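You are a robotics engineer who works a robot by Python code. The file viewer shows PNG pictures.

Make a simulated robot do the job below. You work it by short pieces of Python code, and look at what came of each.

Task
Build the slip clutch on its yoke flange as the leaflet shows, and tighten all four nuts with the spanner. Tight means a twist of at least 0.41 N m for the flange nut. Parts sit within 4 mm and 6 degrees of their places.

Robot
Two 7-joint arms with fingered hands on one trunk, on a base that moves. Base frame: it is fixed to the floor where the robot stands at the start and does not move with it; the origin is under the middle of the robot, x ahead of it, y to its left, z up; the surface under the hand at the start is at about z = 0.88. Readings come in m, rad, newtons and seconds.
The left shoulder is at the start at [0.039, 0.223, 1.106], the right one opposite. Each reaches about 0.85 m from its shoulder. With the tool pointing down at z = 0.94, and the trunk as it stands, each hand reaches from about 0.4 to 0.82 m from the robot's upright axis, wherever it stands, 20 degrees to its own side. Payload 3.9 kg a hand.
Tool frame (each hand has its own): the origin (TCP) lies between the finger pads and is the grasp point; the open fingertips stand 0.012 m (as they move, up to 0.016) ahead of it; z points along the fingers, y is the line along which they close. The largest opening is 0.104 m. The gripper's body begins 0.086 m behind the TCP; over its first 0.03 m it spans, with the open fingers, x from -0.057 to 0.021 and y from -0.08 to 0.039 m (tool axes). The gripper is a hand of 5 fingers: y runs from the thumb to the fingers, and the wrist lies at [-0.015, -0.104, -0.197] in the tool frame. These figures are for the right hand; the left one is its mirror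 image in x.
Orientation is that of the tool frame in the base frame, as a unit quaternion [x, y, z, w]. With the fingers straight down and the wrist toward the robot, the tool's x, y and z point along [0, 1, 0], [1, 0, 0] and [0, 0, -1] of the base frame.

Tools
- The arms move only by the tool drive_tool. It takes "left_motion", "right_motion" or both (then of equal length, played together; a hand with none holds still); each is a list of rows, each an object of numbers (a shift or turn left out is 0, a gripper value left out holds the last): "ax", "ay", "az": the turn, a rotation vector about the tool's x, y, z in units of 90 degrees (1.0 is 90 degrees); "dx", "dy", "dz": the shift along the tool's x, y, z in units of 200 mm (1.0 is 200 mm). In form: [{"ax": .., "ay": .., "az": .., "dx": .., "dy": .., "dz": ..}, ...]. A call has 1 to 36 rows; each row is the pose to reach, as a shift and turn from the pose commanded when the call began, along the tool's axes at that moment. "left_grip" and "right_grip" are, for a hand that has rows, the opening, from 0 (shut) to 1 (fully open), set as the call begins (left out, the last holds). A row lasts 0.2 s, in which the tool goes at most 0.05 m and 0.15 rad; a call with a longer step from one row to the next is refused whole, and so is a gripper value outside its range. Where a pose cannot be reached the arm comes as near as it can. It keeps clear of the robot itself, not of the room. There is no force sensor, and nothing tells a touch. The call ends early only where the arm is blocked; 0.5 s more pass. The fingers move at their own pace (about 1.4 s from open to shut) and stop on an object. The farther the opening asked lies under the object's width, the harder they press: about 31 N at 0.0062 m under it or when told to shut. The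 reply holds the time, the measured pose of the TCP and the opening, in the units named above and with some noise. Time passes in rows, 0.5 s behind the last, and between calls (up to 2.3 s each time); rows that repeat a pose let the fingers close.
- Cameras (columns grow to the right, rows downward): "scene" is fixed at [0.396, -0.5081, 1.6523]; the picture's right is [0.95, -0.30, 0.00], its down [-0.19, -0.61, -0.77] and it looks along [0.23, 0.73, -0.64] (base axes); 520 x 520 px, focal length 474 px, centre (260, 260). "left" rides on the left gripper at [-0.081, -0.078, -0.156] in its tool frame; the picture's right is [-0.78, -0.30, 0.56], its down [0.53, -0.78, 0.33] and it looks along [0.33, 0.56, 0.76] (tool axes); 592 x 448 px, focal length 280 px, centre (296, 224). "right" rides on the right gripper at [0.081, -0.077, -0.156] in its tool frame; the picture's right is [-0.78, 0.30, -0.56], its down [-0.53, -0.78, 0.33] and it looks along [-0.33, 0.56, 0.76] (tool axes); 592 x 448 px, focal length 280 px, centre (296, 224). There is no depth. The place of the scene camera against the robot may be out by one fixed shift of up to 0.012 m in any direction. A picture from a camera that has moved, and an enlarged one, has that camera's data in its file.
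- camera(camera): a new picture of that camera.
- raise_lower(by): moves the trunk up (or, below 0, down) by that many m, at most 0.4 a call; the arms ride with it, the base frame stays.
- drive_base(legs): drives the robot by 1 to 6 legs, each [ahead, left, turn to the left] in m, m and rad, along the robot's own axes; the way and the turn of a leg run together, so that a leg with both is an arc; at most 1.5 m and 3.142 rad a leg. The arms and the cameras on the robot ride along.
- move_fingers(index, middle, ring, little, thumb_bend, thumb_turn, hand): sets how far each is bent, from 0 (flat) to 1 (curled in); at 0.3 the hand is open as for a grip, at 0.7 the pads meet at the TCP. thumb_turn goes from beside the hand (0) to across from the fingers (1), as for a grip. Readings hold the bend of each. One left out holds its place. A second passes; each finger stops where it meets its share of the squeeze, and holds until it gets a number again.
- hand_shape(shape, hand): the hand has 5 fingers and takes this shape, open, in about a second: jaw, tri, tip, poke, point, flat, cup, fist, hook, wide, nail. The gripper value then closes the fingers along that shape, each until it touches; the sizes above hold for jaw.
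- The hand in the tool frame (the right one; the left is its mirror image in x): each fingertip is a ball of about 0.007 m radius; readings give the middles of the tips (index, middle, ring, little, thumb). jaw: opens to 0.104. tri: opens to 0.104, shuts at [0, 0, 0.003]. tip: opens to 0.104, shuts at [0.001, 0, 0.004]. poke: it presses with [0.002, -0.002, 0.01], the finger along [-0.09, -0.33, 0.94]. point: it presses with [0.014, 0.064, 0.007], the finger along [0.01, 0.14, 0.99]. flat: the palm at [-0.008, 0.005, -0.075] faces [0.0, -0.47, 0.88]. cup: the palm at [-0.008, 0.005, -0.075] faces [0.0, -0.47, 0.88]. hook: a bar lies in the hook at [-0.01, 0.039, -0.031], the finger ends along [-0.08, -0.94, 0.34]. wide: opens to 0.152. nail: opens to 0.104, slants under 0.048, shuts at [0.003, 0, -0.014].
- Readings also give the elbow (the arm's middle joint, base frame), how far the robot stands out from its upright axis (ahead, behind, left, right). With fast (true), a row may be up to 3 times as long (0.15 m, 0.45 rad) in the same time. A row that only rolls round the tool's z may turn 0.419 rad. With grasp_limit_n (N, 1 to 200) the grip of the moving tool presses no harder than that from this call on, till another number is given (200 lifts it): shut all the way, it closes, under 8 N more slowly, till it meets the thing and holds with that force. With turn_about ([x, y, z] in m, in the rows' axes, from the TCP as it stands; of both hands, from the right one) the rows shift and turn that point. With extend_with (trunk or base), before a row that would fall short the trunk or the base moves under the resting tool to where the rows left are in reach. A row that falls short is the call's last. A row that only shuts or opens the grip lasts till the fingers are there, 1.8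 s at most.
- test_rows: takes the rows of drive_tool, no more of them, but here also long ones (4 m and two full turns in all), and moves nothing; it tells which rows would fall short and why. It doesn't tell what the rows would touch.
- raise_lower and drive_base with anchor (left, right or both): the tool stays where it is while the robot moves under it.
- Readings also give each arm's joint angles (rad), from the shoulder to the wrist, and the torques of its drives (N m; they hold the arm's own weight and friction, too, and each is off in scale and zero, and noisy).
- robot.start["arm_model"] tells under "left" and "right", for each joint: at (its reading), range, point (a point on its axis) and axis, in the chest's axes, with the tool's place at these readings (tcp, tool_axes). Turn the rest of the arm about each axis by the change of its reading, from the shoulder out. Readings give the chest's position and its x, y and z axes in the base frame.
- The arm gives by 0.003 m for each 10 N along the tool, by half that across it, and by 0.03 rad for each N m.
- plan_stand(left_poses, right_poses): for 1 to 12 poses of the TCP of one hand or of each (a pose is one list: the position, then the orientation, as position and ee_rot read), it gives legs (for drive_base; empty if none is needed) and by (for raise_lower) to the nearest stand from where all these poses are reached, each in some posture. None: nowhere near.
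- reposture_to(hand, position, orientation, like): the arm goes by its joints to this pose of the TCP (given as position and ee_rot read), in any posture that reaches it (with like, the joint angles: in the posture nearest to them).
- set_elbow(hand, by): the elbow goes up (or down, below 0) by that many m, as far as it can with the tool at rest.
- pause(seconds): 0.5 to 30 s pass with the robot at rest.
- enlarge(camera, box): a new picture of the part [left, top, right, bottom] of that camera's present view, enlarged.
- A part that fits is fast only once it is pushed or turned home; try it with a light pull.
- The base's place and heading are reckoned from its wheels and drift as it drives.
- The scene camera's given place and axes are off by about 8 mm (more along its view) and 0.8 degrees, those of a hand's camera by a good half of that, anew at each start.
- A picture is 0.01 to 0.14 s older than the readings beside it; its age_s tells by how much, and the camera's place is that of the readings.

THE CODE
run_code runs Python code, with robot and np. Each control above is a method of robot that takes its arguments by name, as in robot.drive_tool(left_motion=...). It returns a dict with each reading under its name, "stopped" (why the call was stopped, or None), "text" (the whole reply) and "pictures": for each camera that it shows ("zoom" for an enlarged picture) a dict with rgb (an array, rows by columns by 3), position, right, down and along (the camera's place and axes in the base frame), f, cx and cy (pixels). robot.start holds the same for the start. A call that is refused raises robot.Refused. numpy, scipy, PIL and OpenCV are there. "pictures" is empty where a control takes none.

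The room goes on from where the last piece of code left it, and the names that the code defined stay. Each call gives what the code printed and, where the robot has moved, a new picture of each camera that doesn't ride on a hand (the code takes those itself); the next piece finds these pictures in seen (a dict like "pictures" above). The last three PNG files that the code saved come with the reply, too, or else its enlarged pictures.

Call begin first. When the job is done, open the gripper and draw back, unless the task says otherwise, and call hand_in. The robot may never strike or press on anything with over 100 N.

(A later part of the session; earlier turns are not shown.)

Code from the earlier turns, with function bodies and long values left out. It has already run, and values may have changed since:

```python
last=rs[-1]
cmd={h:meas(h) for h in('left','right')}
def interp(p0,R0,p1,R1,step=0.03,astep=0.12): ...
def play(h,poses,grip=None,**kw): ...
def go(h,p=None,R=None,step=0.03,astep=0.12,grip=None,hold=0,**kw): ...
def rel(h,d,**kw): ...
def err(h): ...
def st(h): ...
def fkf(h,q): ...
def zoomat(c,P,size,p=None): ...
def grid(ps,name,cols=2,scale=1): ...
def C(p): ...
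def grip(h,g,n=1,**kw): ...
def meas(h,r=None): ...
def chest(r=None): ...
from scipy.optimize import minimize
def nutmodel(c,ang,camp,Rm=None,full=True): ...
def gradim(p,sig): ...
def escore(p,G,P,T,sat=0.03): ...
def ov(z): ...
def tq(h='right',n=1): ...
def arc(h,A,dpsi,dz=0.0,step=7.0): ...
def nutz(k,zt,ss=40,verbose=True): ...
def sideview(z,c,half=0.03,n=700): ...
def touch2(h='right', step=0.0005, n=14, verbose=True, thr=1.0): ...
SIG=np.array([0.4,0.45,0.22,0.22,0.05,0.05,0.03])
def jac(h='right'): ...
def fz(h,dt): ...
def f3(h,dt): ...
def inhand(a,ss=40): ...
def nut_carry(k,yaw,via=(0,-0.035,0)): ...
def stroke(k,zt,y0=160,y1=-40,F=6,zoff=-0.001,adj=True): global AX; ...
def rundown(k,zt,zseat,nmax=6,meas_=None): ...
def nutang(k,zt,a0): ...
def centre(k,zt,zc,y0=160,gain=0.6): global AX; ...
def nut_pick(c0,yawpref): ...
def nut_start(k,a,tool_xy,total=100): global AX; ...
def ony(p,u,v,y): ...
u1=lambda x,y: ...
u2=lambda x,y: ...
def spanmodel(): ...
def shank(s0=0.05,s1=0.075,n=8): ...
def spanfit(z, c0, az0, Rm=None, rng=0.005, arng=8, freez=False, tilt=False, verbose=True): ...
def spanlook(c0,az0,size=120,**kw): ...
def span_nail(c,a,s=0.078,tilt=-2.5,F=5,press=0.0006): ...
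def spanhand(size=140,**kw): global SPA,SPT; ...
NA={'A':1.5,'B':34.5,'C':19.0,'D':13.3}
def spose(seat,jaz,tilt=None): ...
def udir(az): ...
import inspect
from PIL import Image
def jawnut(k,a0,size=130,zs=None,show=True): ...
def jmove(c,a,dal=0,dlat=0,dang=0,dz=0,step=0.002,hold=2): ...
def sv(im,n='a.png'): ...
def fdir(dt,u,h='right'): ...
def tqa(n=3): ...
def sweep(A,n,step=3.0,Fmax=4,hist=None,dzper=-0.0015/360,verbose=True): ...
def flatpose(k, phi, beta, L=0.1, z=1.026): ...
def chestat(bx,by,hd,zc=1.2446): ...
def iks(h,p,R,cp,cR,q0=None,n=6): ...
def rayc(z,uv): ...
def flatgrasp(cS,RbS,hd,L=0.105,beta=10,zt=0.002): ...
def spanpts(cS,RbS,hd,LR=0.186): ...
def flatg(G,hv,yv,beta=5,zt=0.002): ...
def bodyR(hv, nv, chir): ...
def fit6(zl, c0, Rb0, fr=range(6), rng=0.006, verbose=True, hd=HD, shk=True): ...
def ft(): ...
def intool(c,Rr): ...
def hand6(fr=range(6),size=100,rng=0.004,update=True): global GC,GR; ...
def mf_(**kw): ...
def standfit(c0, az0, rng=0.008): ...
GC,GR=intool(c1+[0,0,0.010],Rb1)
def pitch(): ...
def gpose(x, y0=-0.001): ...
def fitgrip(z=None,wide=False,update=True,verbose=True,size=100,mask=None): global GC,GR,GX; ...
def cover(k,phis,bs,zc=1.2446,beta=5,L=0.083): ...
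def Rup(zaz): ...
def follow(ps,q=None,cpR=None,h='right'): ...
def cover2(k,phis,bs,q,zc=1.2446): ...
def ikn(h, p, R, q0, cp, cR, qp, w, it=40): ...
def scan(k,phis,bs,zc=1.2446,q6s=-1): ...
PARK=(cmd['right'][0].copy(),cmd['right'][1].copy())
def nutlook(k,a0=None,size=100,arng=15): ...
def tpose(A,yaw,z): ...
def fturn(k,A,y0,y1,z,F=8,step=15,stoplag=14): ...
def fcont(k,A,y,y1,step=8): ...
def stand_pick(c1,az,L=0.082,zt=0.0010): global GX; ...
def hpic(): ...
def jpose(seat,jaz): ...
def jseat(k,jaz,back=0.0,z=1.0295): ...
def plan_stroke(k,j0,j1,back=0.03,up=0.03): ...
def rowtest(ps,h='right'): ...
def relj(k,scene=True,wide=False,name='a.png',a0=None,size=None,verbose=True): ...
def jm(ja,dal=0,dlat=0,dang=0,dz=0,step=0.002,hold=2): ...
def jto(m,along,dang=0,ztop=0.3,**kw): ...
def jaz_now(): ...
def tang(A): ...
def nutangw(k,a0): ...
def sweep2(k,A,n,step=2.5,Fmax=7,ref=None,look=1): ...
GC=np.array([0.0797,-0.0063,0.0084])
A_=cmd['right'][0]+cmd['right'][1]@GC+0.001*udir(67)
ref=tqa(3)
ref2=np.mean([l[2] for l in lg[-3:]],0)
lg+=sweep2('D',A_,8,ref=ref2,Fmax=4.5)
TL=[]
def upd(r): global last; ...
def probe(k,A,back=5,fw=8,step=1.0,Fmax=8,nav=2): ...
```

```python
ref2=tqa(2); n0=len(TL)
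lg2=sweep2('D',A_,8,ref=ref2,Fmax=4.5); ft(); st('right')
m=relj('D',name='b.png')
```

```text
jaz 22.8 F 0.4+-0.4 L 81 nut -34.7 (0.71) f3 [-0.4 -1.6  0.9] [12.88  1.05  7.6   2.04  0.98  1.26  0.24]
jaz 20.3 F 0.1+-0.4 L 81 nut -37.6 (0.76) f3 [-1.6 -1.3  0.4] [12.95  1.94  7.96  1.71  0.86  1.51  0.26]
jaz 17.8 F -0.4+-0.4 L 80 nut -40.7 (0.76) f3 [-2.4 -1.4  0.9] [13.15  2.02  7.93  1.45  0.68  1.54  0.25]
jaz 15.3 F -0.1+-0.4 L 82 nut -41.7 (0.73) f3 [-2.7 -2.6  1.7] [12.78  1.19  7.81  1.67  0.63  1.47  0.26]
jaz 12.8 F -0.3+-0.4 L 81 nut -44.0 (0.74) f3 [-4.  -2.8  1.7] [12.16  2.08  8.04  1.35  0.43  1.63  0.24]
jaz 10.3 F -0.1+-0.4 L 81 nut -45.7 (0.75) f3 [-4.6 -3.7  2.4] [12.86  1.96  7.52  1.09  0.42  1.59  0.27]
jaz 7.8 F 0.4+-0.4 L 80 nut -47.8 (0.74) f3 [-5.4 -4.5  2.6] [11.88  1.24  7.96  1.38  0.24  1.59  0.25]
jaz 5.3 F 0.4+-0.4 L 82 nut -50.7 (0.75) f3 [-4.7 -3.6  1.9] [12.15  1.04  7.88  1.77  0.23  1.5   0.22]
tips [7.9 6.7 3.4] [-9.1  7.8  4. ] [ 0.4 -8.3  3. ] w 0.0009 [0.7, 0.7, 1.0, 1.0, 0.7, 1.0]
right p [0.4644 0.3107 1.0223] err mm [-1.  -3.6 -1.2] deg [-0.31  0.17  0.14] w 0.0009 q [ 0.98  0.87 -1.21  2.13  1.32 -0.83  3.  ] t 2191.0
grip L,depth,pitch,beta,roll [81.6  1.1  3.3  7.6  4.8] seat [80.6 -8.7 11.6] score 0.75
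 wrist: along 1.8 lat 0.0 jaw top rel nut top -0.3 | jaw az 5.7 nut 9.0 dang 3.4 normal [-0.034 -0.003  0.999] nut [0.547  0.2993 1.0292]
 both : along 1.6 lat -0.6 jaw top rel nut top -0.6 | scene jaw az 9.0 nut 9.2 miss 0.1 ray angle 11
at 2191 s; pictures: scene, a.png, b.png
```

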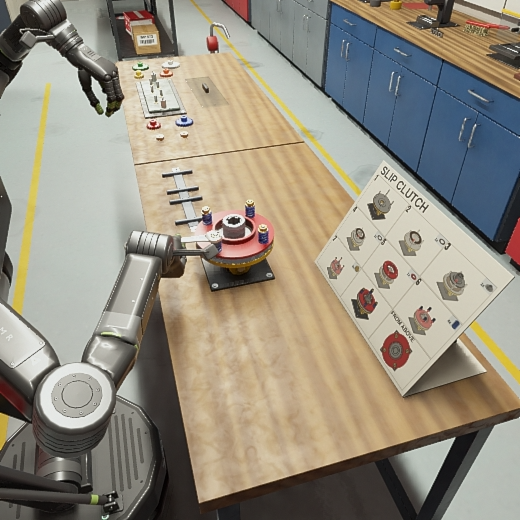

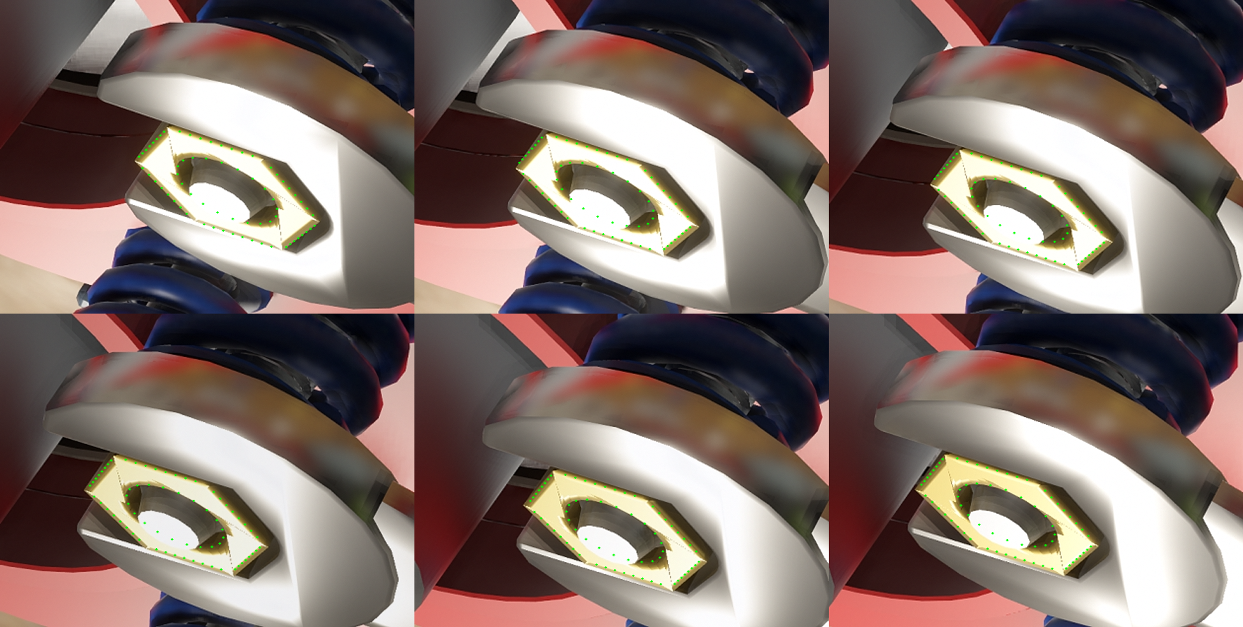

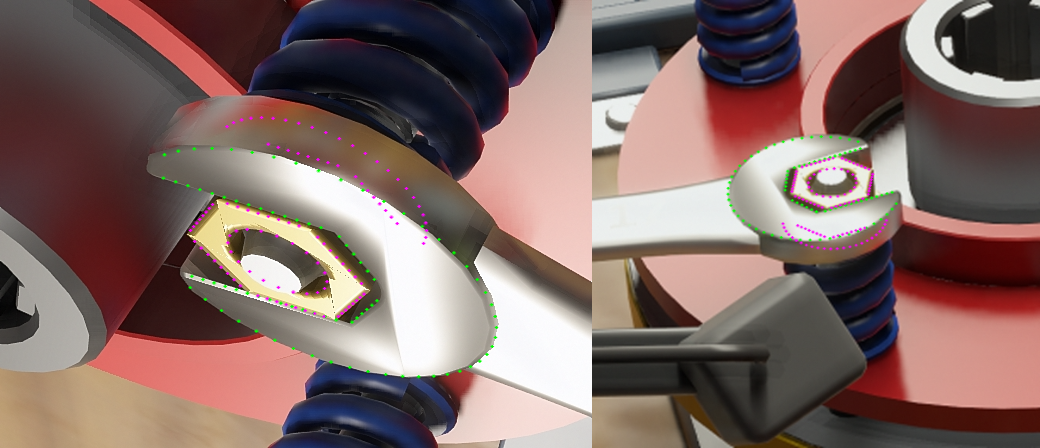

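```python
NA['D']=9.1
play('right',arc('right',A_,2.5)); 
jm(8.5,dal=-10,step=0.002,hold=1); ft(); z=fitgrip(update=False)
jm(8.5,dal=-16,step=0.003,hold=1); ft(); z=fitgrip(wide=True); st('right')
rel('right',[0,0,0.016],step=0.004); jm(8.5,dal=26,step=0.005,hold=1)
# dry run 16 mm higher
d0=66.4-5.3+3-2.5
ps=arc('right',A_,d0,0,step=4); play('right',ps+[ps[-1]]); ft(); z=fitgrip(wide=True); print(jaz_now()); st('right')
dry=[]
for i in range(25):
    ps=arc('right',A_,-2.5); play('right',ps+[ps[-1]]); phi,u,L=tang(A_); dry.append((phi,tq(),np.array(last['right_joint angles']),(u@jac()[:3])))
for d in dry: print(round(d[0],1),d[1],d[2].round(2))
```

```text
tips [8.9 6.9 3.8] [-9.1  7.8  4. ] [ 0.5 -8.4  3.1] w 0.0013 [0.7, 0.69, 1.0, 1.0, 0.7, 1.0]
grip L,depth,pitch,beta,roll [81.9  1.1  2.4  5.9  5. ] seat [81.3 -7.4  9.3] score 0.7
tips [9.2 6.9 2.9] [-9.5  5.6  4.3] [ 0.2 -5.9  1.8] w 0.0023 [0.7, 0.7, 1.0, 1.0, 0.71, 1.0]
grip L,depth,pitch,beta,roll [82.3  0.2 -1.1  5.6  7.1] seat [81.9 -2.4  7.8] score 0.71
right p [0.4413 0.307  1.0218] err mm [ 2.2  0.  -1.7] deg [-0.3   0.08 -0.06] w 0.0023 q [ 0.95  0.92 -1.21  2.19  1.33 -0.82  2.96] t 2195.8
tips [8.4 7.4 3.1] [-9.5  6.4  3.7] [ 0.2 -5.9  1.8] w 0.0016 [0.7, 0.7, 1.0, 1.0, 0.71, 1.0]
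grip L,depth,pitch,beta,roll [81.   1.5 -3.6  4.5  9.4] seat [80.8  1.1  7.4] score 0.65
65.93812116370331
right p [0.4982 0.2348 1.0385] err mm [ 1.1  0.7 -1. ] deg [-0.27 -0.17 -0.05] w 0.0016 q [ 1.23  0.5  -1.16  1.1   2.03 -1.85  1.42] t 2202.9
-127.7 [17.02  2.24  6.61  1.57  1.48 -0.16  0.16] [ 1.21  0.53 -1.15  1.16  2.03 -1.8   1.48]
-130.9 [16.61  2.63  6.75  1.68  1.49  0.01  0.19] [ 1.19  0.56 -1.14  1.22  2.04 -1.76  1.52]
-133.1 [16.6   2.72  7.05  1.39  1.43  0.01  0.16] [ 1.18  0.59 -1.13  1.26  2.05 -1.72  1.57]
-135.4 [16.67  2.5   7.06  0.9   1.43 -0.06  0.08] [ 1.16  0.61 -1.12  1.32  2.05 -1.68  1.62]
-137.7 [16.41  2.7   7.19  1.08  1.37 -0.03  0.13] [ 1.16  0.65 -1.14  1.37  2.06 -1.62  1.66]
-139.2 [15.62  2.15  7.31  1.04  1.42  0.06  0.11] [ 1.14  0.67 -1.13  1.41  2.06 -1.58  1.71]
-142.1 [15.42  3.22  7.43  1.04  1.43  0.04  0.12] [ 1.13  0.69 -1.13  1.46  2.05 -1.54  1.75]
-144.5 [15.77  2.65  7.21  1.18  1.33  0.15  0.13] [ 1.11  0.71 -1.12  1.5   2.05 -1.49  1.79]
-147.4 [14.94  3.54  7.78  1.32  1.37  0.26  0.18] [ 1.1   0.73 -1.11  1.55  2.04 -1.44  1.84]
-149.5 [14.29  3.59  7.73  1.35  1.3   0.31  0.13] [ 1.08  0.75 -1.11  1.6   2.03 -1.4   1.89]
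-152.2 [14.08  3.64  7.56  1.04  1.35  0.28  0.08] [ 1.07  0.77 -1.11  1.64  2.01 -1.35  1.94]
-155.0 [13.71  3.85  7.93  1.42  1.22  0.4   0.18] [ 1.06  0.79 -1.11  1.68  2.   -1.31  2.  ]
-157.7 [13.97  3.23  7.57  1.06  1.24  0.4   0.15] [ 1.05  0.8  -1.11  1.72  1.97 -1.26  2.05]
-160.2 [13.2   4.01  7.54  1.55  1.16  0.45  0.16] [ 1.04  0.82 -1.11  1.76  1.95 -1.22  2.1 ]
-162.6 [13.83  3.12  7.58  1.68  1.06  0.58  0.16] [ 1.04  0.83 -1.11  1.8   1.92 -1.17  2.16]
-165.1 [12.73  3.64  7.65  1.13  1.1   0.58  0.12] [ 1.03  0.85 -1.12  1.84  1.89 -1.13  2.22]
-168.6 [13.24  4.15  7.22  1.35  0.96  0.65  0.17] [ 1.02  0.86 -1.12  1.88  1.86 -1.08  2.28]
-170.9 [13.24  3.17  7.47  1.15  0.92  0.65  0.17] [ 1.02  0.87 -1.13  1.92  1.82 -1.04  2.35]
-173.3 [12.16  4.05  7.55  1.09  0.95  0.78  0.1 ] [ 1.02  0.87 -1.13  1.95  1.78 -1.    2.42]
-175.2 [12.79  3.51  7.42  1.15  0.88  0.69  0.15] [ 1.03  0.89 -1.17  1.98  1.74 -0.96  2.5 ]
-177.9 [11.94  3.36  7.52  1.47  0.67  0.83  0.17] [ 1.03  0.89 -1.18  2.02  1.68 -0.92  2.58]
179.9 [12.6   4.2   7.44  1.55  0.64  0.74  0.16] [ 1.03  0.89 -1.19  2.05  1.61 -0.89  2.67]
176.0 [12.22  3.56  7.22  1.49  0.54  0.96  0.15] [ 1.03  0.89 -1.2   2.08  1.54 -0.87  2.76]
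174.1 [11.56  3.14  7.12  1.61  0.45  1.02  0.18] [ 1.03  0.88 -1.2   2.1   1.47 -0.86  2.86]
171.3 [11.66  3.77  7.55  1.52  0.51  0.94  0.09] [ 1.02  0.88 -1.21  2.13  1.4  -0.84  2.95]
at 2221 s; pictures: scene, 3516_zoom.png, 3519_zoom.png, 3524_zoom.png
```

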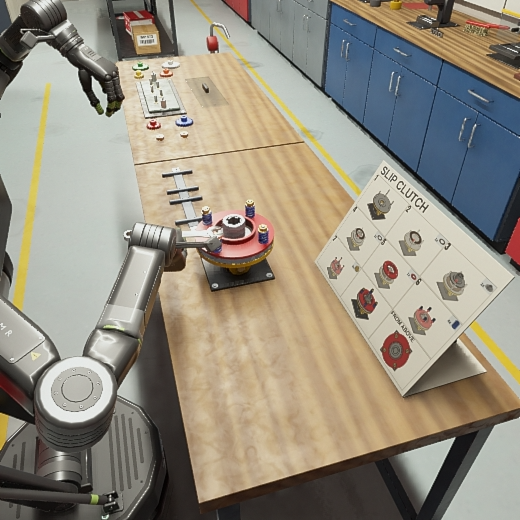

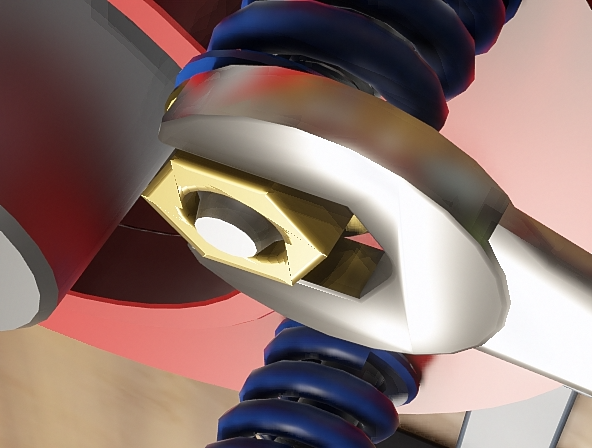

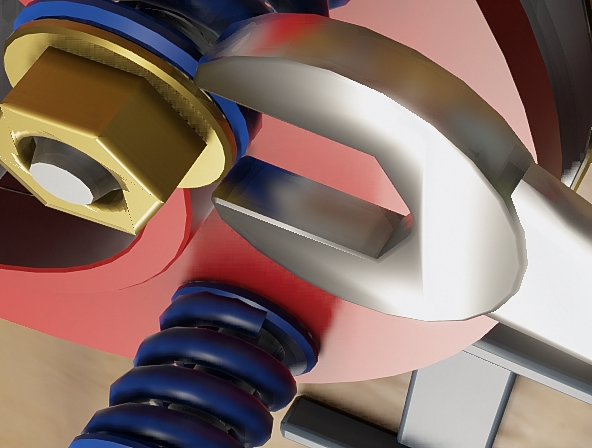

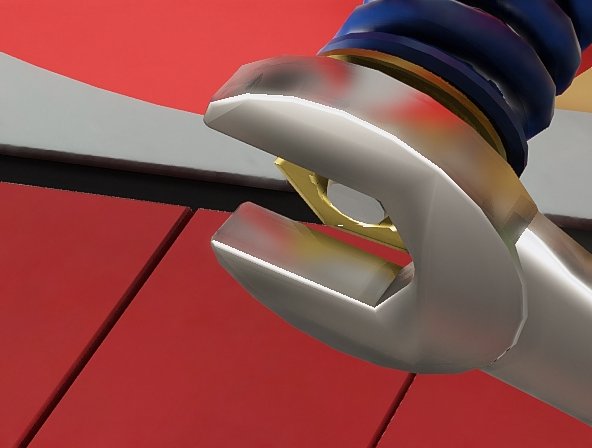

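```python
rel('right',[0,0,0.012],step=0.004)
ps=arc('right',A_,60,0,step=4); play('right',ps+[ps[-1]]); ft(); z=fitgrip(wide=True); sv(ov(z)); sv(hpic()['rgb'],'b.png')
ph=np.array([d[0] if d[0]<0 else d[0]-360 for d in dry]); Td=np.array([d[1] for d in dry]); Jd=np.array([d[3] for d in dry])
cT=np.polyfit(ph,Td,3); cJ=np.polyfit(ph,Jd,3); pv=lambda c,x:np.array([np.polyval(c[:,j],x) for j in range(7)])
print('resid',(Td-np.array([pv(cT,x) for x in ph])).std(0).round(2))
phr=list(-127.2-1-2.5*np.arange(1,17))+list(-127.2-1-40-4-2.5*np.arange(1,9))
for x,l in zip(phr,lg+lg2):
    dt=l[2]-pv(cT,x); j=pv(cJ,x); print(round(x,1),'F',round((j/SIG)@(dt/SIG)/((j/SIG)@(j/SIG)),1),dt.round(2),j.round(2))
```

```text
tips [7.7 7.2 2.8] [-9.5  6.4  3.7] [ 0.4 -6.1  2.2] w 0.0015 [0.7, 0.7, 1.0, 1.0, 0.71, 1.0]
grip L,depth,pitch,beta,roll [81.5  1.3 -2.2  7.9  9.3] seat [80.8 -0.9 12. ] score 0.75
resid [0.34 0.35 0.14 0.2  0.05 0.05 0.03]
-130.7 F 2.4 [-0.54 -0.22 -0.39  0.47  0.14 -0.57 -0.06] [-0.15 -0.4  -0.1   0.28  0.12 -0.04 -0.01]
-133.2 F 3.2 [-0.9  -0.64 -0.58  0.58  0.23 -0.69 -0.08] [-0.15 -0.41 -0.1   0.29  0.12 -0.04 -0.01]
-135.7 F 3.1 [-0.08 -1.13 -0.11  0.72  0.38 -0.25 -0.03] [-0.14 -0.42 -0.11  0.3   0.12 -0.03 -0.01]
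-138.2 F 2.5 [-0.38 -1.31 -0.07  0.89  0.29 -0.08  0.02] [-0.14 -0.43 -0.11  0.3   0.12 -0.03 -0.01]
-140.7 F 2.9 [-0.42 -1.   -0.46  1.06  0.34 -0.16  0.02] [-0.13 -0.43 -0.11  0.31  0.12 -0.02 -0.01]
-143.2 F 3.0 [ 0.02 -2.44 -0.21  0.7   0.41  0.13  0.04] [-0.12 -0.44 -0.11  0.31  0.12 -0.02 -0.01]
-145.7 F 3.6 [-0.62 -1.22 -0.32  1.48  0.4  -0.32 -0.03] [-0.12 -0.45 -0.11  0.31  0.12 -0.01 -0.01]
-148.2 F 3.4 [-0.18 -1.53 -0.14  1.2   0.46  0.11  0.08] [-0.11 -0.45 -0.11  0.31  0.12 -0.01 -0.01]
-150.7 F 3.4 [-0.09 -1.57 -0.12  1.3   0.42  0.18  0.05] [-0.1  -0.46 -0.1   0.31  0.12  0.   -0.01]
-153.2 F 3.4 [-0.21 -1.74 -0.32  1.28  0.39  0.18  0.07] [-0.09 -0.46 -0.1   0.31  0.12  0.01 -0.01]
-155.7 F 3.4 [-0.51 -1.85 -0.01  1.38  0.37  0.1   0.05] [-0.09 -0.46 -0.1   0.31  0.11  0.01 -0.01]
-158.2 F 3.8 [-0.18 -2.06  0.05  1.15  0.44  0.14  0.02] [-0.08 -0.47 -0.09  0.3   0.11  0.02 -0.01]
-160.7 F 5.1 [ 0.17 -1.77 -0.42  1.39  0.64  0.13  0.  ] [-0.07 -0.47 -0.09  0.3   0.11  0.03 -0.01]
-163.2 F 4.1 [-0.41 -1.96 -0.26  1.16  0.45  0.15  0.03] [-0.06 -0.47 -0.08  0.29  0.1   0.03 -0.01]
-165.7 F 3.9 [-0.2  -1.69  0.28  0.74  0.41  0.43  0.09] [-0.05 -0.47 -0.07  0.28  0.1   0.04 -0.01]
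-168.2 F 3.2 [-0.44 -1.9  -0.15  0.61  0.24  0.35  0.03] [-0.04 -0.46 -0.07  0.27  0.09  0.05 -0.01]
-174.7 F 3.9 [ 0.39 -2.67  0.17  0.64  0.15  0.51  0.08] [-0.02 -0.45 -0.04  0.24  0.08  0.07 -0.01]
-177.2 F 4.1 [ 0.61 -1.76  0.56  0.29  0.09  0.71  0.1 ] [-0.01 -0.45 -0.03  0.23  0.07  0.08 -0.01]
-179.7 F 3.8 [ 0.96 -1.66  0.56  0.   -0.02  0.7   0.1 ] [-0.   -0.44 -0.02  0.21  0.06  0.08 -0.01]
-182.2 F 4.0 [ 0.72 -2.45  0.46  0.2   0.01  0.59  0.11] [ 0.01 -0.43 -0.01  0.2   0.06  0.09 -0.01]
-184.7 F 4.1 [ 0.22 -1.5   0.7  -0.14 -0.12  0.71  0.1 ] [ 0.01 -0.42 -0.    0.18  0.05  0.1  -0.01]
-187.2 F 3.9 [ 1.03 -1.56  0.17 -0.41 -0.05  0.63  0.14] [ 0.02 -0.41  0.01  0.16  0.04  0.11 -0.01]
-189.7 F 4.0 [ 0.15 -2.2   0.6  -0.12 -0.15  0.6   0.13] [ 0.03 -0.4   0.02  0.14  0.03  0.11 -0.01]
-192.2 F 3.6 [ 0.5  -2.32  0.49  0.27 -0.07  0.48  0.12] [ 0.04 -0.39  0.03  0.12  0.02  0.12 -0.01]
at 2225 s; pictures: scene, a.png, b.png
```

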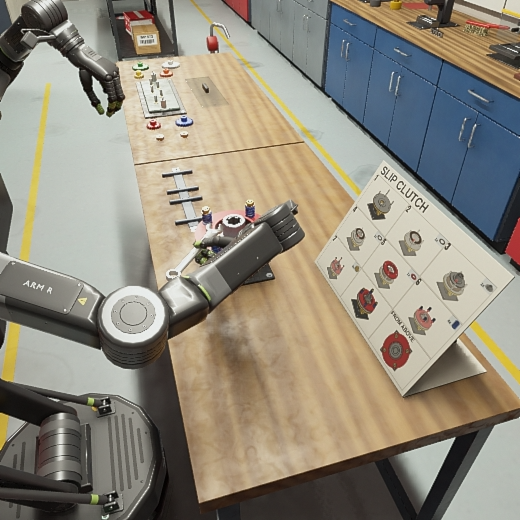

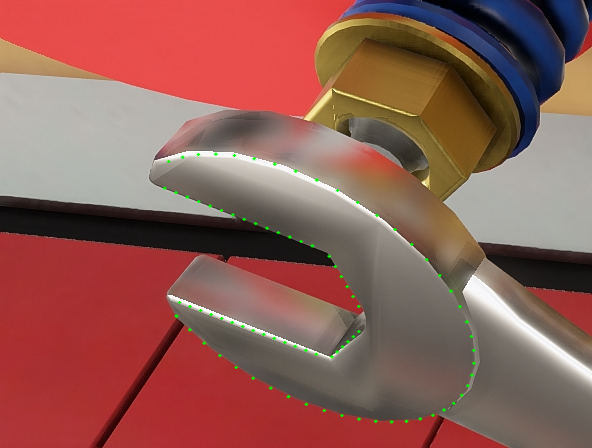

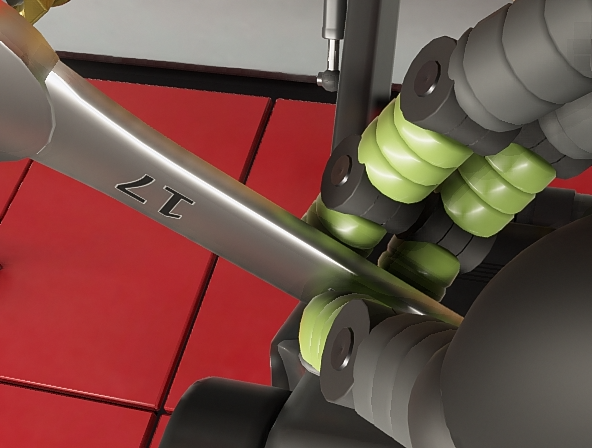

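```python
def ktorque(dt,q,A,cpR=None,sig=SIG):
    # torque about the stud (clockwise positive) from the extra joint torques, with priors on the other wrench parts
    cp,cR=cpR or chest(); p,R,J=fkf('right',q); p=cp+cR@p; J=np.vstack([cR@J[:3],cR@J[3:]]); d=p[:2]-np.array(A[:2]); phi=np.degrees(np.arctan2(d[1],d[0]))
    B=np.zeros((6,6)); B[:3,0]=udir(phi-90); B[:3,1]=udir(phi); B[2,2]=1; B[5,3]=-1; B[3:,4]=udir(phi); B[3:,5]=udir(phi-90)
    H=J.T@B/sig[:,None]; P=np.linalg.inv(H.T@H+np.diag(1/np.array([20,3,1,0.06,0.04,0.05])**2)); w=P@H.T@(dt/sig); g=np.array([0.081,0,0,1,0,0])
    return g@w,np.sqrt(g@P@g),w
cQ=np.polyfit(ph,np.array([d[2] for d in dry]),3)
for x,l in list(zip(phr,lg+lg2)):
    T,s,w=ktorque(l[2]-pv(cT,x),pv(cQ,x),A_); print(round(x),round(T,2),round(s,2),w.round(2))
go('right',[0.50,0.16,1.06],step=0.015); go('right',[0.55,0.10,0.985],Rup(120),step=0.015,astep=0.06,hold=1); ft(); z=fitgrip(wide=True)
pP,RP=PARK
go('right',[0.54,0.10,0.945],RP,step=0.015,astep=0.06,hold=1); st('right'); ft(); z=fitgrip(wide=True); sv(hpic()['rgb'])
```

```text
-131 0.15 0.07 [ 1.68  2.17  0.03  0.01 -0.    0.02]
-133 0.21 0.07 [ 2.38  2.57 -0.11  0.01 -0.01  0.03]
-136 0.21 0.07 [ 2.37  0.66  0.54  0.01 -0.    0.03]
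-138 0.23 0.07 [ 2.56 -0.1   0.07  0.02  0.01  0.03]
-141 0.29 0.07 [ 3.04  0.29 -0.12  0.04  0.    0.04]
-143 0.29 0.07 [ 3.41 -1.12  0.07  0.02 -0.    0.04]
-146 0.29 0.07 [3.25 1.19 0.03 0.03 0.01 0.03]
-148 0.36 0.07 [ 3.63 -0.65  0.28  0.06 -0.    0.06]
-151 0.35 0.07 [ 3.77 -0.88  0.18  0.05  0.01  0.04]
-153 0.38 0.07 [ 4.09 -0.93 -0.19  0.05  0.01  0.05]
-156 0.35 0.07 [ 3.74 -0.43 -0.01  0.05  0.01  0.04]
-158 0.33 0.07 [ 3.67 -0.38  0.36  0.03  0.    0.04]
-161 0.41 0.07 [ 4.51  0.15  0.58  0.05 -0.01  0.05]
-163 0.38 0.07 [ 4.15 -0.21  0.01  0.05 -0.01  0.05]
-166 0.37 0.07 [ 3.8  -1.2   0.58  0.06 -0.02  0.06]
-168 0.35 0.07 [ 4.06 -1.32 -0.43  0.03 -0.    0.03]
-175 0.44 0.07 [ 4.86 -1.87 -0.32  0.05  0.01  0.04]
-177 0.41 0.07 [ 4.38 -2.44  0.37  0.05 -0.    0.04]
-180 0.38 0.07 [ 4.14 -2.67  0.25  0.04  0.    0.03]
-182 0.44 0.08 [ 4.75 -2.18 -0.15  0.06  0.01  0.05]
-185 0.43 0.08 [ 4.66 -2.78  0.02  0.05 -0.    0.03]
-187 0.48 0.08 [ 5.1  -2.55 -0.4   0.07 -0.01  0.07]
-190 0.52 0.08 [ 5.43 -2.39 -0.41  0.08  0.01  0.05]
-192 0.46 0.09 [ 4.54 -1.24 -0.07  0.09  0.01  0.05]
tips [7.7 7.2 2.8] [-9.5  6.4  3.7] [ 0.4 -6.1  2.2] w 0.0015 [0.7, 0.7, 1.0, 1.0, 0.71, 1.0]
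grip L,depth,pitch,beta,roll [82.3  1.2 -3.   8.2  8.7] seat [81.5  0.4 12.5] score 0.7
right p [0.5422 0.0994 0.9449] err mm [ 2.2 -0.6 -0.1] deg [ 0.13 -0.11 -0.04] w 0.0011 q [ 1.25  0.9  -1.51  2.01  0.65 -1.44  1.71] t 2236.0
tips [8.7 6.7 3.3] [-10.1   5.    4. ] [-0.7 -7.4  2.2] w 0.0011 [0.71, 0.7, 1.0, 1.0, 0.7, 1.0]
grip L,depth,pitch,beta,roll [81.3  0.7 -1.2  6.9  5.8] seat [80.7 -2.2 10.2] score 0.75
at 2236 s; pictures: scene, a.png
```

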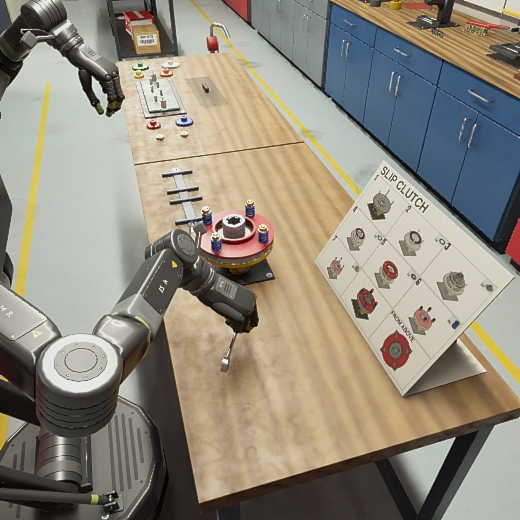

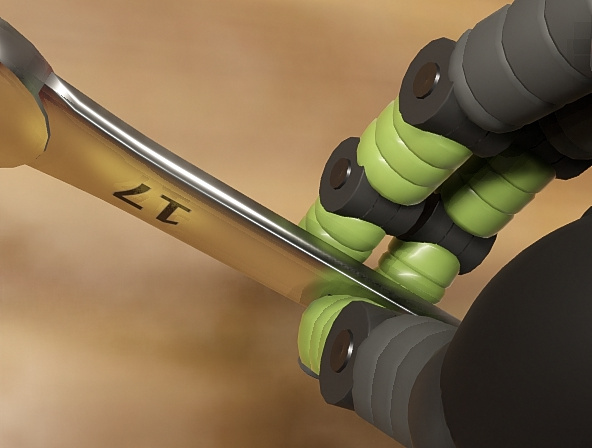

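```python
def touchdown(z0=0.9025):
    go('right',np.r_[cmd['right'][0][:2],z0+0.003],step=0.006,hold=1); go('right',np.r_[cmd['right'][0][:2],z0],step=0.001,hold=1)
    b=[tqa(2)]
    for i in range(18):
        rel('right',[0,0,-0.0006],hold=1); F=fz('right',tq()-np.mean(b[-3:],0)); print(cmd['right'][0][2].round(4),meas('right')[0][2].round(4),round(F,1),end=' | ')
        if F<0.6: b.append(tq())
        if F>2.2: break
    print(); ft(); return cmd['right'][0][2]
zc=touchdown()
```

```text
0.9019 0.9028 -0.2 | 0.9013 0.9018 0.3 | 0.9007 0.9018 0.1 | 0.9001 0.9009 -0.0 | 0.8995 0.8992 0.1 | 0.8989 0.8999 0.3 | 0.8983 0.8997 -0.2 | 0.8977 0.8995 3.3 | 
tips [8.6 6.9 4.3] [-9.8  6.3  4.2] [ 1.7 -6.4  1.6] w 0.0006 [0.7, 0.7, 1.0, 1.0, 0.71, 1.0]
at 2245 s; pictures: scene
```

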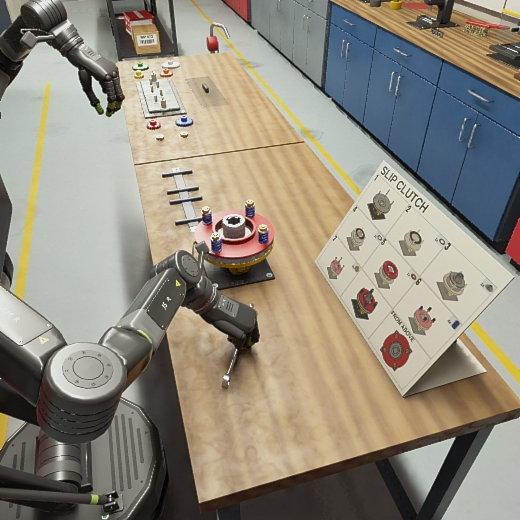

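```python
rel('right',[0,0,0.0006],hold=1)
grip('right',0.0,1,grasp_limit_n=5); grip('right',0.08,3); ft()
grip('right',0.0,3,grasp_limit_n=7); ft()
rel('right',[0,0,0.015],step=0.003,hold=2); grip('right',0.0,3,grasp_limit_n=11); ft(); z=fitgrip(wide=True)
def to_up(p2=(0.56,0.10,0.985),zaz=120):
    p0,R0=cmd['right']; p1=np.r_[p0[:2],0.945]
    ps=interp(p0,R0,p1,R0,0.01,0.1)+interp(p1,R0,np.array(p2),Rup(zaz),0.02,0.06); play('right',ps+[ps[-1]]*2); ft(); return fitgrip(wide=True)
z=to_up()
rel('right',[0,0,0.07],step=0.015)
k='D'; j0=69.0
go('right',*jpose(jseat(k,j0,0.03,1.06),j0),step=0.015,astep=0.06,hold=1); z=fitgrip(wide=True)
go('right',*jpose(jseat(k,j0,0.03,1.030),j0),step=0.006,hold=3); st('right'); ft()
m=relj(k,wide=True)
```

```text
tips [ 8.7 11.2  4.1] [-8.3 11.   3.4] [ -0.4 -11.1   2.9] w 0.009 [0.67, 0.67, 0.95, 0.97, 0.66, 1.0]
tips [9.4 7.6 4.3] [-8.2  7.6  4.2] [-0.2 -9.3  3. ] w 0.0022 [0.69, 0.7, 1.0, 1.0, 0.68, 1.0]
tips [9.4 7.6 4.3] [-8.7  6.2  3.5] [-0.2 -9.3  3. ] w 0.0008 [0.7, 0.7, 1.0, 1.0, 0.69, 1.0]
grip L,depth,pitch,beta,roll [82.  -2.  -1.   2.4  4.7] seat [82.  -2.5  1.2] score 0.7
tips [9.7 7.1 4.3] [-8.7  6.2  3.5] [ 0.3 -8.4  3.2] w 0.0 [0.68, 0.7, 1.0, 1.0, 0.69, 1.0]
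grip L,depth,pitch,beta,roll [84.1  0.5 -2.9  4.3  7.1] seat [83.9  0.3  6.5] score 0.72
grip L,depth,pitch,beta,roll [83.5  0.8 -2.4  2.7  7.4] seat [83.5 -0.5  4.3] score 0.72
right p [0.4898 0.2023 1.0254] err mm [ 3.1 -0.7 -0.7] deg [-0.06 -0.18 -0.19] w 0.0013 q [ 1.23  0.56 -1.19  1.13  2.   -1.85  1.28] t 2264.2
tips [10.   7.9  4.2] [-8.7  6.2  3.5] [ 0.9 -9.   1.4] w 0.0013 [0.7, 0.7, 1.0, 1.0, 0.69, 1.0]
grip L,depth,pitch,beta,roll [82.5  1.5 -1.9  3.3  7.7] seat [82.4 -1.3  5.9] score 0.71
 wrist: along 30.0 lat -0.5 jaw top rel nut top 0.7 | jaw az 69.5 nut 10.4 dang 0.8 normal [-0.003 -0.007  1.   ] nut [0.5468 0.2987 1.0292]
 both : along 30.9 lat 2.2 jaw top rel nut top 2.4 | scene jaw az 69.5 nut 10.2 miss 0.0 ray angle 49
at 2264 s; pictures: scene, a.png
```

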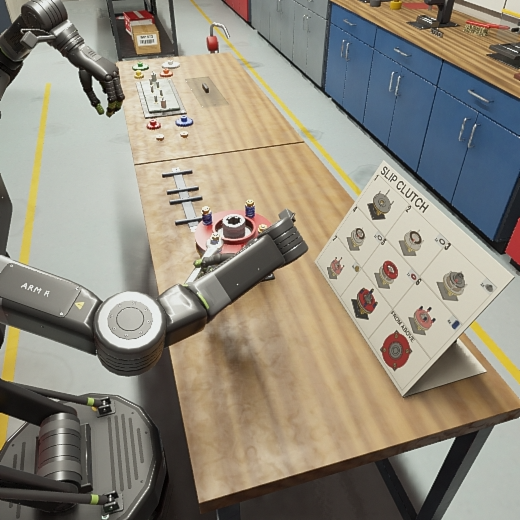

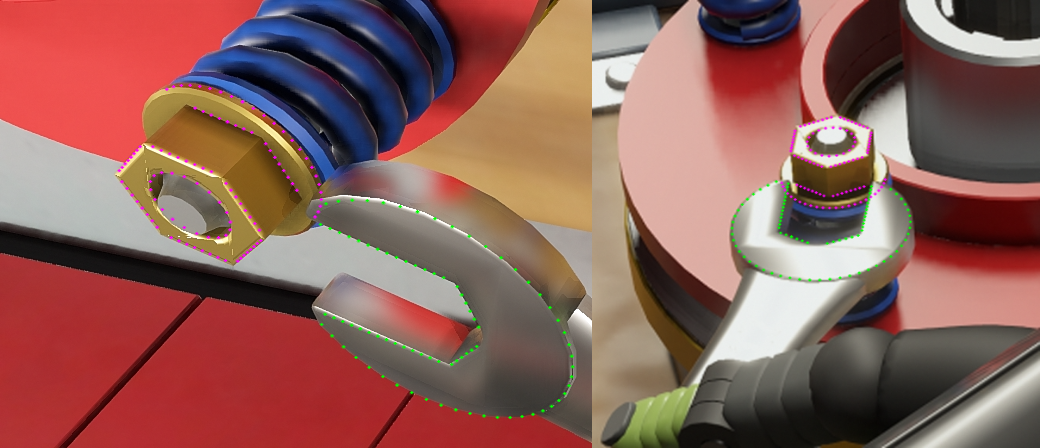

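```python
def phi_of(A):
    d=cmd['right'][0][:2]-np.array(A[:2]); return np.degrees(np.arctan2(d[1],d[0]))
def dryrun(k,m,span,up=0.020,step=3.0):
    # from the withdrawn pose m: up, over the nut, arc, and back
    global DRY
    al,lat,dz,ja,an=m; home=cmd['right']; s=home[0]+home[1]@GC+udir(ja)*al/1000+udir(ja+90)*lat/1000
    rel('right',[0,0,up-dz/1000],step=0.005); jm(ja,dal=al,dlat=lat,step=0.006,hold=0)
    play('right',arc('right',s,5.0,step=3)); play('right',arc('right',s,-2.5)); ph0=phi_of(s); rows=[]
    for i in range(int(np.ceil((span+2.5)/step))):
        ps=arc('right',s,-step); r=play('right',ps+[ps[-1]]); rows.append((ph0-step*(i+1),tq(),np.array(last['right_joint angles'])))
        e=err('right')
        if np.linalg.norm(e[0])>5 or np.linalg.norm(e[1])>1.5 or r.get('stopped'): print('dry run short at',step*(i+1),e); break
    x=np.array([r[0] for r in rows]); T=np.array([r[1] for r in rows]); c=np.polyfit(x-x.mean(),T,2 if len(x)<14 else 3)
    DRY=(x.mean(),c,x.min(),x.max()); print('dry',x.max().round(1),x.min().round(1),'resid',(T-np.array([pv(c,v) for v in x-x.mean()])).std(0).round(2),'q',rows[0][2].round(2),rows[-1][2].round(2))
    back=((phi_of(s)*0+np.degrees(np.arctan2(*(home[0][:2]-s[:2])[::-1]))*0))
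    Rr=home[1]@cmd['right'][1].T; ang=np.degrees(np.arctan2(Rr[1,0],Rr[0,0])); play('right',arc('right',s,ang,step=4))
    go('right',np.r_[home[0][:2],cmd['right'][0][2]],home[1],step=0.006); go('right',*home,step=0.005,hold=2)
def tnow(A,n=1):
    x=(phi_of(A)-DRY[0]+180)%360-180; t=tqa(n) if n>1 else tq(); dt=t-pv(DRY[1],x)
    T,s,w=ktorque(dt,last['right_joint angles'],A,sig=SIG/np.sqrt(min(n,3))); F,sg=fdir(dt,tang(A)[1]); return T,s,w,F
def insert(k,scene=True,bias=(0,0,0),ztop=-0.4):
    t0=None; ims=[]
    def meas_(**kw):
        m=list(relj(k,scene=scene,name='t.png',**kw)); ims.append(np.array(Image.open('t.png')))
        if not scene: m[0]+=bias[0]; m[1]+=bias[1]; m[2]+=bias[2]
        return m
    m=meas_(wide=True); NA[k]=m[4]
    for tgt in (22,22,13,6,1.5):
        dang=(NA[k]-m[3]+30)%60-30
        if tgt==22 and m[0]<24 and abs(m[1])<0.8 and abs(m[2]-0.3)<1.0 and abs(dang)<2.5: continue
        if tgt==13 and (abs(m[1])>1.5 or abs(m[2])>2.2): print('not aligned'); sv(np.vstack(ims[-3:])); return None
        if tgt==13: t0=tq()
        if tgt<13: m=[m[0],np.clip(m[1],-0.6,0.6),*m[2:]]
        jto(m,tgt,dang*(0.8 if tgt>=13 else 0),ztop=0.3 if tgt>10 else ztop); m=meas_()
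        if t0 is not None:
            F=fdir(tq()-t0,udir(m[3]))[0]; print('  push',round(F,1))
            if F>5.5 or m[0]>tgt+3.5: print('blocked'); sv(np.vstack(ims[-3:])); return None
    sv(np.vstack(ims[-2:])); return m
dryrun('D',m,48)
m=insert('D')
```

```text
dry -124.3 -172.3 resid [0.3  0.37 0.1  0.17 0.04 0.05 0.02] q [ 1.27  0.5  -1.2   1.12  2.02 -1.84  1.34] [ 1.1   0.87 -1.19  1.96  1.78 -1.03  2.38]
grip L,depth,pitch,beta,roll [83.9  0.5 -2.7  5.8  8.5] seat [83.5  0.   8.5] score 0.7
 wrist: along 29.9 lat -4.5 jaw top rel nut top 0.1 | jaw az 72.1 nut 9.3 dang -2.8 normal [0.023 0.006 1.   ] nut [0.5483 0.2993 1.0292]
 both : along 31.4 lat -0.6 jaw top rel nut top 2.8 | scene jaw az 70.4 nut 8.8 miss 0.2 ray angle 50
grip L,depth,pitch,beta,roll [82.2  1.3 -2.7  6.9  8.7] seat [81.7 -0.1 10.7] score 0.68
 wrist: along 19.7 lat -7.1 jaw top rel nut top -3.8 | jaw az 71.1 nut 9.6 dang -1.6 normal [0.027 0.002 1.   ] nut [0.5467 0.2979 1.0292]
 both : along 22.1 lat -1.4 jaw top rel nut top -0.1 | scene jaw az 69.4 nut 8.9 miss 0.2 ray angle 48
grip L,depth,pitch,beta,roll [82.6  0.5 -1.6  4.3  8.2] seat [82.4 -1.7  6.2] score 0.72
 wrist: along 20.3 lat -3.2 jaw top rel nut top -0.0 | jaw az 67.1 nut 8.8 dang 1.8 normal [ 0.003 -0.012  1.   ] nut [0.5485 0.2971 1.0292]
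 both : along 21.6 lat 0.3 jaw top rel nut top 2.2 | scene jaw az 66.1 nut 9.5 miss 0.0 ray angle 47
not aligned
at 2290 s; pictures: scene, t.png, a.png
```

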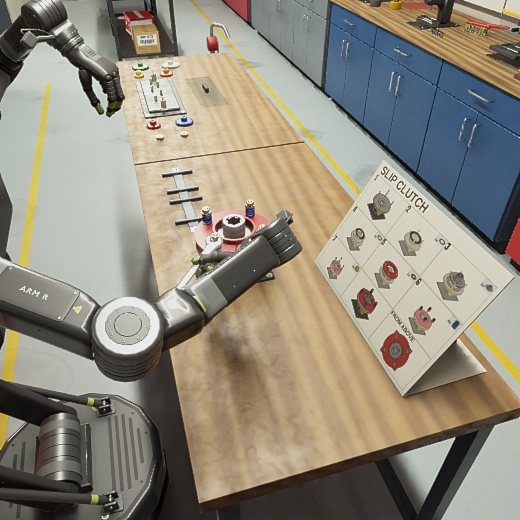

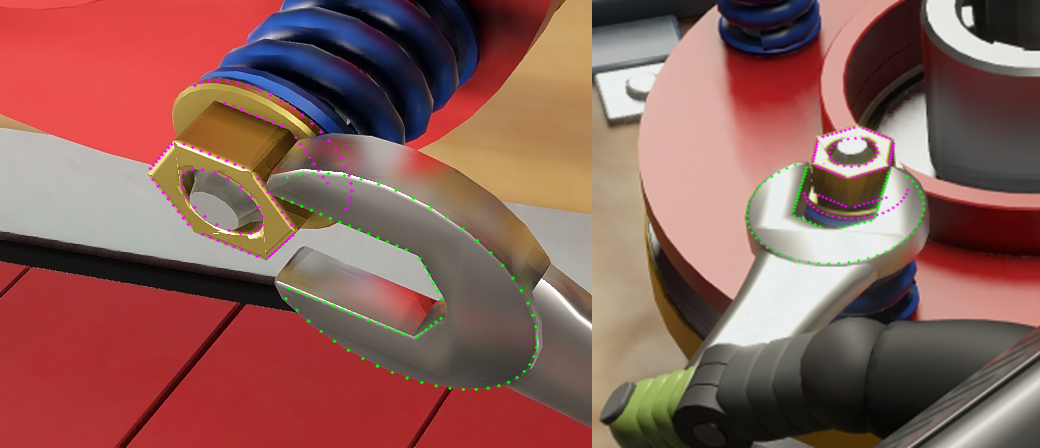

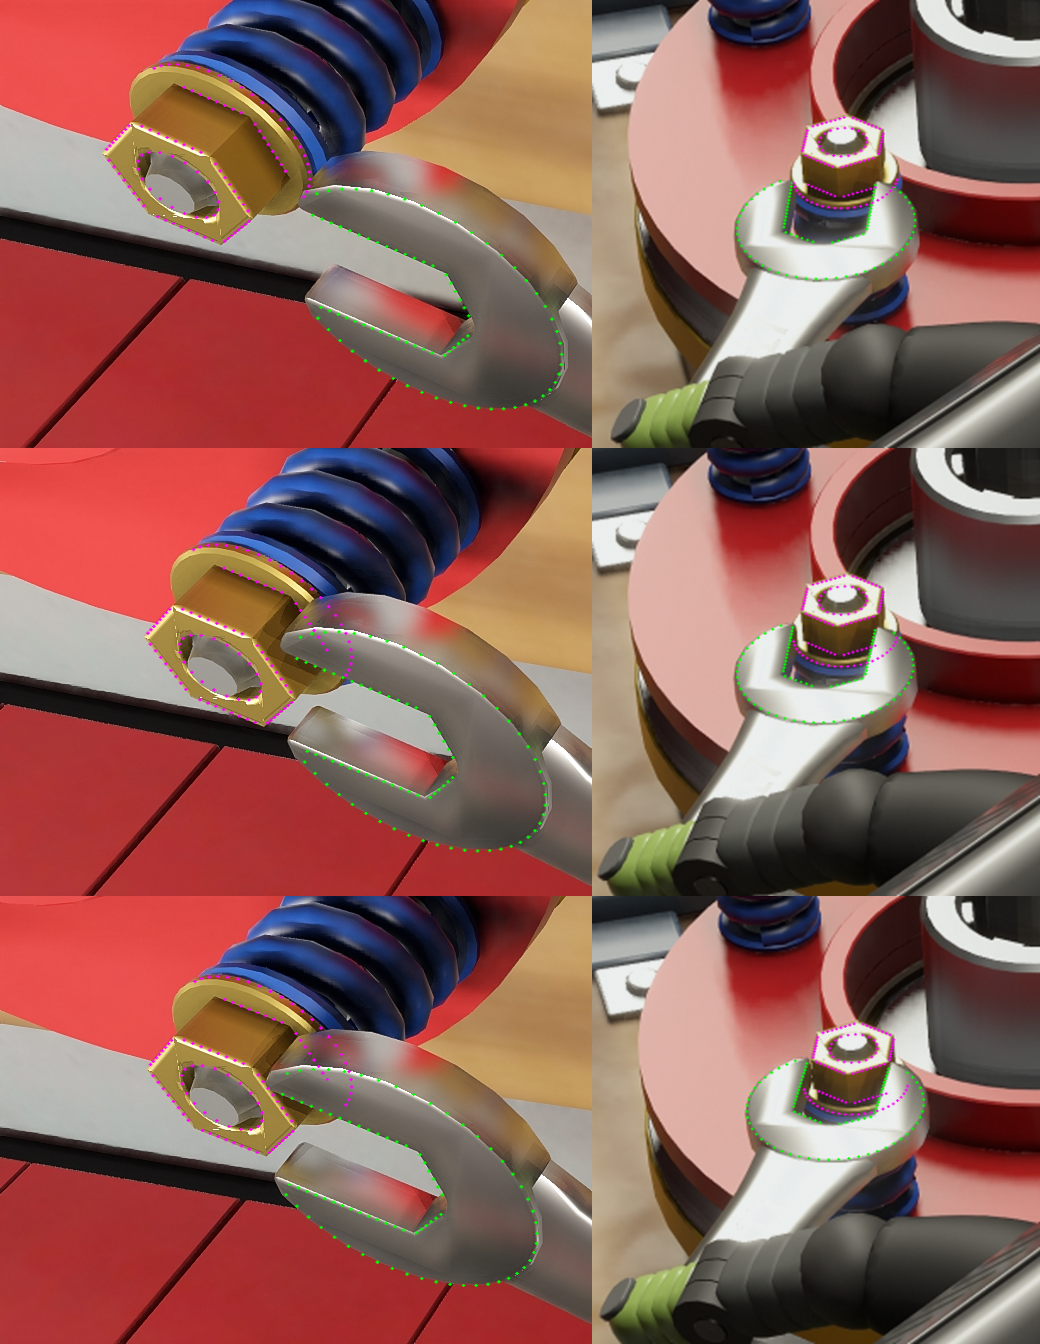

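```python
src=inspect.getsource(insert).replace("abs(m[2])>2.2","not -2.2<m[2]<3.2").replace("abs(m[2]-0.3)<1.0 and abs(dang)<2.5","-1.2<m[2]<2.4 and abs(dang)<3.5"); exec(src)
m=insert('D')
def tighten(k,m,span,Tgoal=0.70,step=4.0):
    global A_
    al,lat,dz,ja,an=m; A_=cmd['right'][0]+cmd['right'][1]@GC+udir(ja)*max(al-0.7,0)/1000; NA[k]=an; a0=an; done=0; Ts=[]; ims=[]
    while done<span-0.1:
        d=min(step,span-done); ps=arc('right',A_,-d,-0.0015/360*d); r=play('right',ps+[ps[-1]]); done+=d
        T,s,w,F=tnow(A_); a,z,sc=nutangw(k,NA[k]-(d if done>6 else 1)); NA[k]=a; Ts.append(T); ims.append(ov(z)); Tt=np.array(last['right_fingertips'])*1000
        print(f'{done:.0f} nut {a-a0:.1f} ({sc:.2f}) T {T:.2f}+-{s:.2f} simple {F*0.081:.2f} w',w.round(2),'tips',Tt[[0,1,4],1].round(1),'e',err('right')[0].round(1))
        if np.mean(Ts[-2:])>Tgoal and len(Ts)>1 or T>Tgoal+0.15 or r.get('stopped'): break
    T,s,w,F=tnow(A_,4); print(f'END nut turned {NA[k]-a0:.1f} now {NA[k]%60:.1f} T {T:.2f}+-{s:.2f} simple {F*0.081:.2f}',w.round(2))
    grid(ims[-3:],'b.png',3,0.7); return T
```

```text
grip L,depth,pitch,beta,roll [82.5  0.7 -1.5  4.   8.2] seat [82.4 -1.7  6.1] score 0.71
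 wrist: along 20.4 lat -3.0 jaw top rel nut top 0.0 | jaw az 66.8 nut 9.0 dang 2.1 normal [ 0.002 -0.012  1.   ] nut [0.5485 0.2971 1.0292]
 both : along 21.7 lat 0.5 jaw top rel nut top 2.3 | scene jaw az 66.9 nut 9.5 miss 0.0 ray angle 47
grip L,depth,pitch,beta,roll [84.1  0.8 -1.3  5.3  8.1] seat [83.8 -2.1  8.1] score 0.68
 wrist: along 10.2 lat -3.5 jaw top rel nut top -1.5 | jaw az 69.8 nut 10.2 dang 0.5 normal [ 0.003 -0.011  1.   ] nut [0.5481 0.2986 1.0292]
 both : along 11.3 lat -0.6 jaw top rel nut top 0.4 | scene jaw az 68.2 nut 10.2 miss 0.1 ray angle 49
  push -0.1
grip L,depth,pitch,beta,roll [83.1  0.3  0.   2.8  8.2] seat [83.  -4.   3.9] score 0.71
 wrist: along 6.6 lat -3.2 jaw top rel nut top -2.1 | jaw az 67.5 nut 9.9 dang 2.4 normal [-0.014 -0.035  0.999] nut [0.5493 0.2978 1.0292]
 both : along 7.6 lat -0.3 jaw top rel nut top -0.3 | scene jaw az 67.7 nut 8.7 miss 0.0 ray angle 49
  push 1.0
grip L,depth,pitch,beta,roll [82.2  1.9 -0.1  4.7  9.3] seat [82.  -3.8  8.1] score 0.64
 wrist: along 0.2 lat -4.0 jaw top rel nut top -3.3 | jaw az 69.4 nut 9.4 dang 0.0 normal [ 0.006 -0.04   0.999] nut [0.5473 0.2979 1.0292]
 both : along 1.5 lat -0.4 jaw top rel nut top -1.0 | scene jaw az 70.4 nut 10.3 miss 0.0 ray angle 49
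  push 0.7
at 2294 s; pictures: scene, t.png, a.png
```

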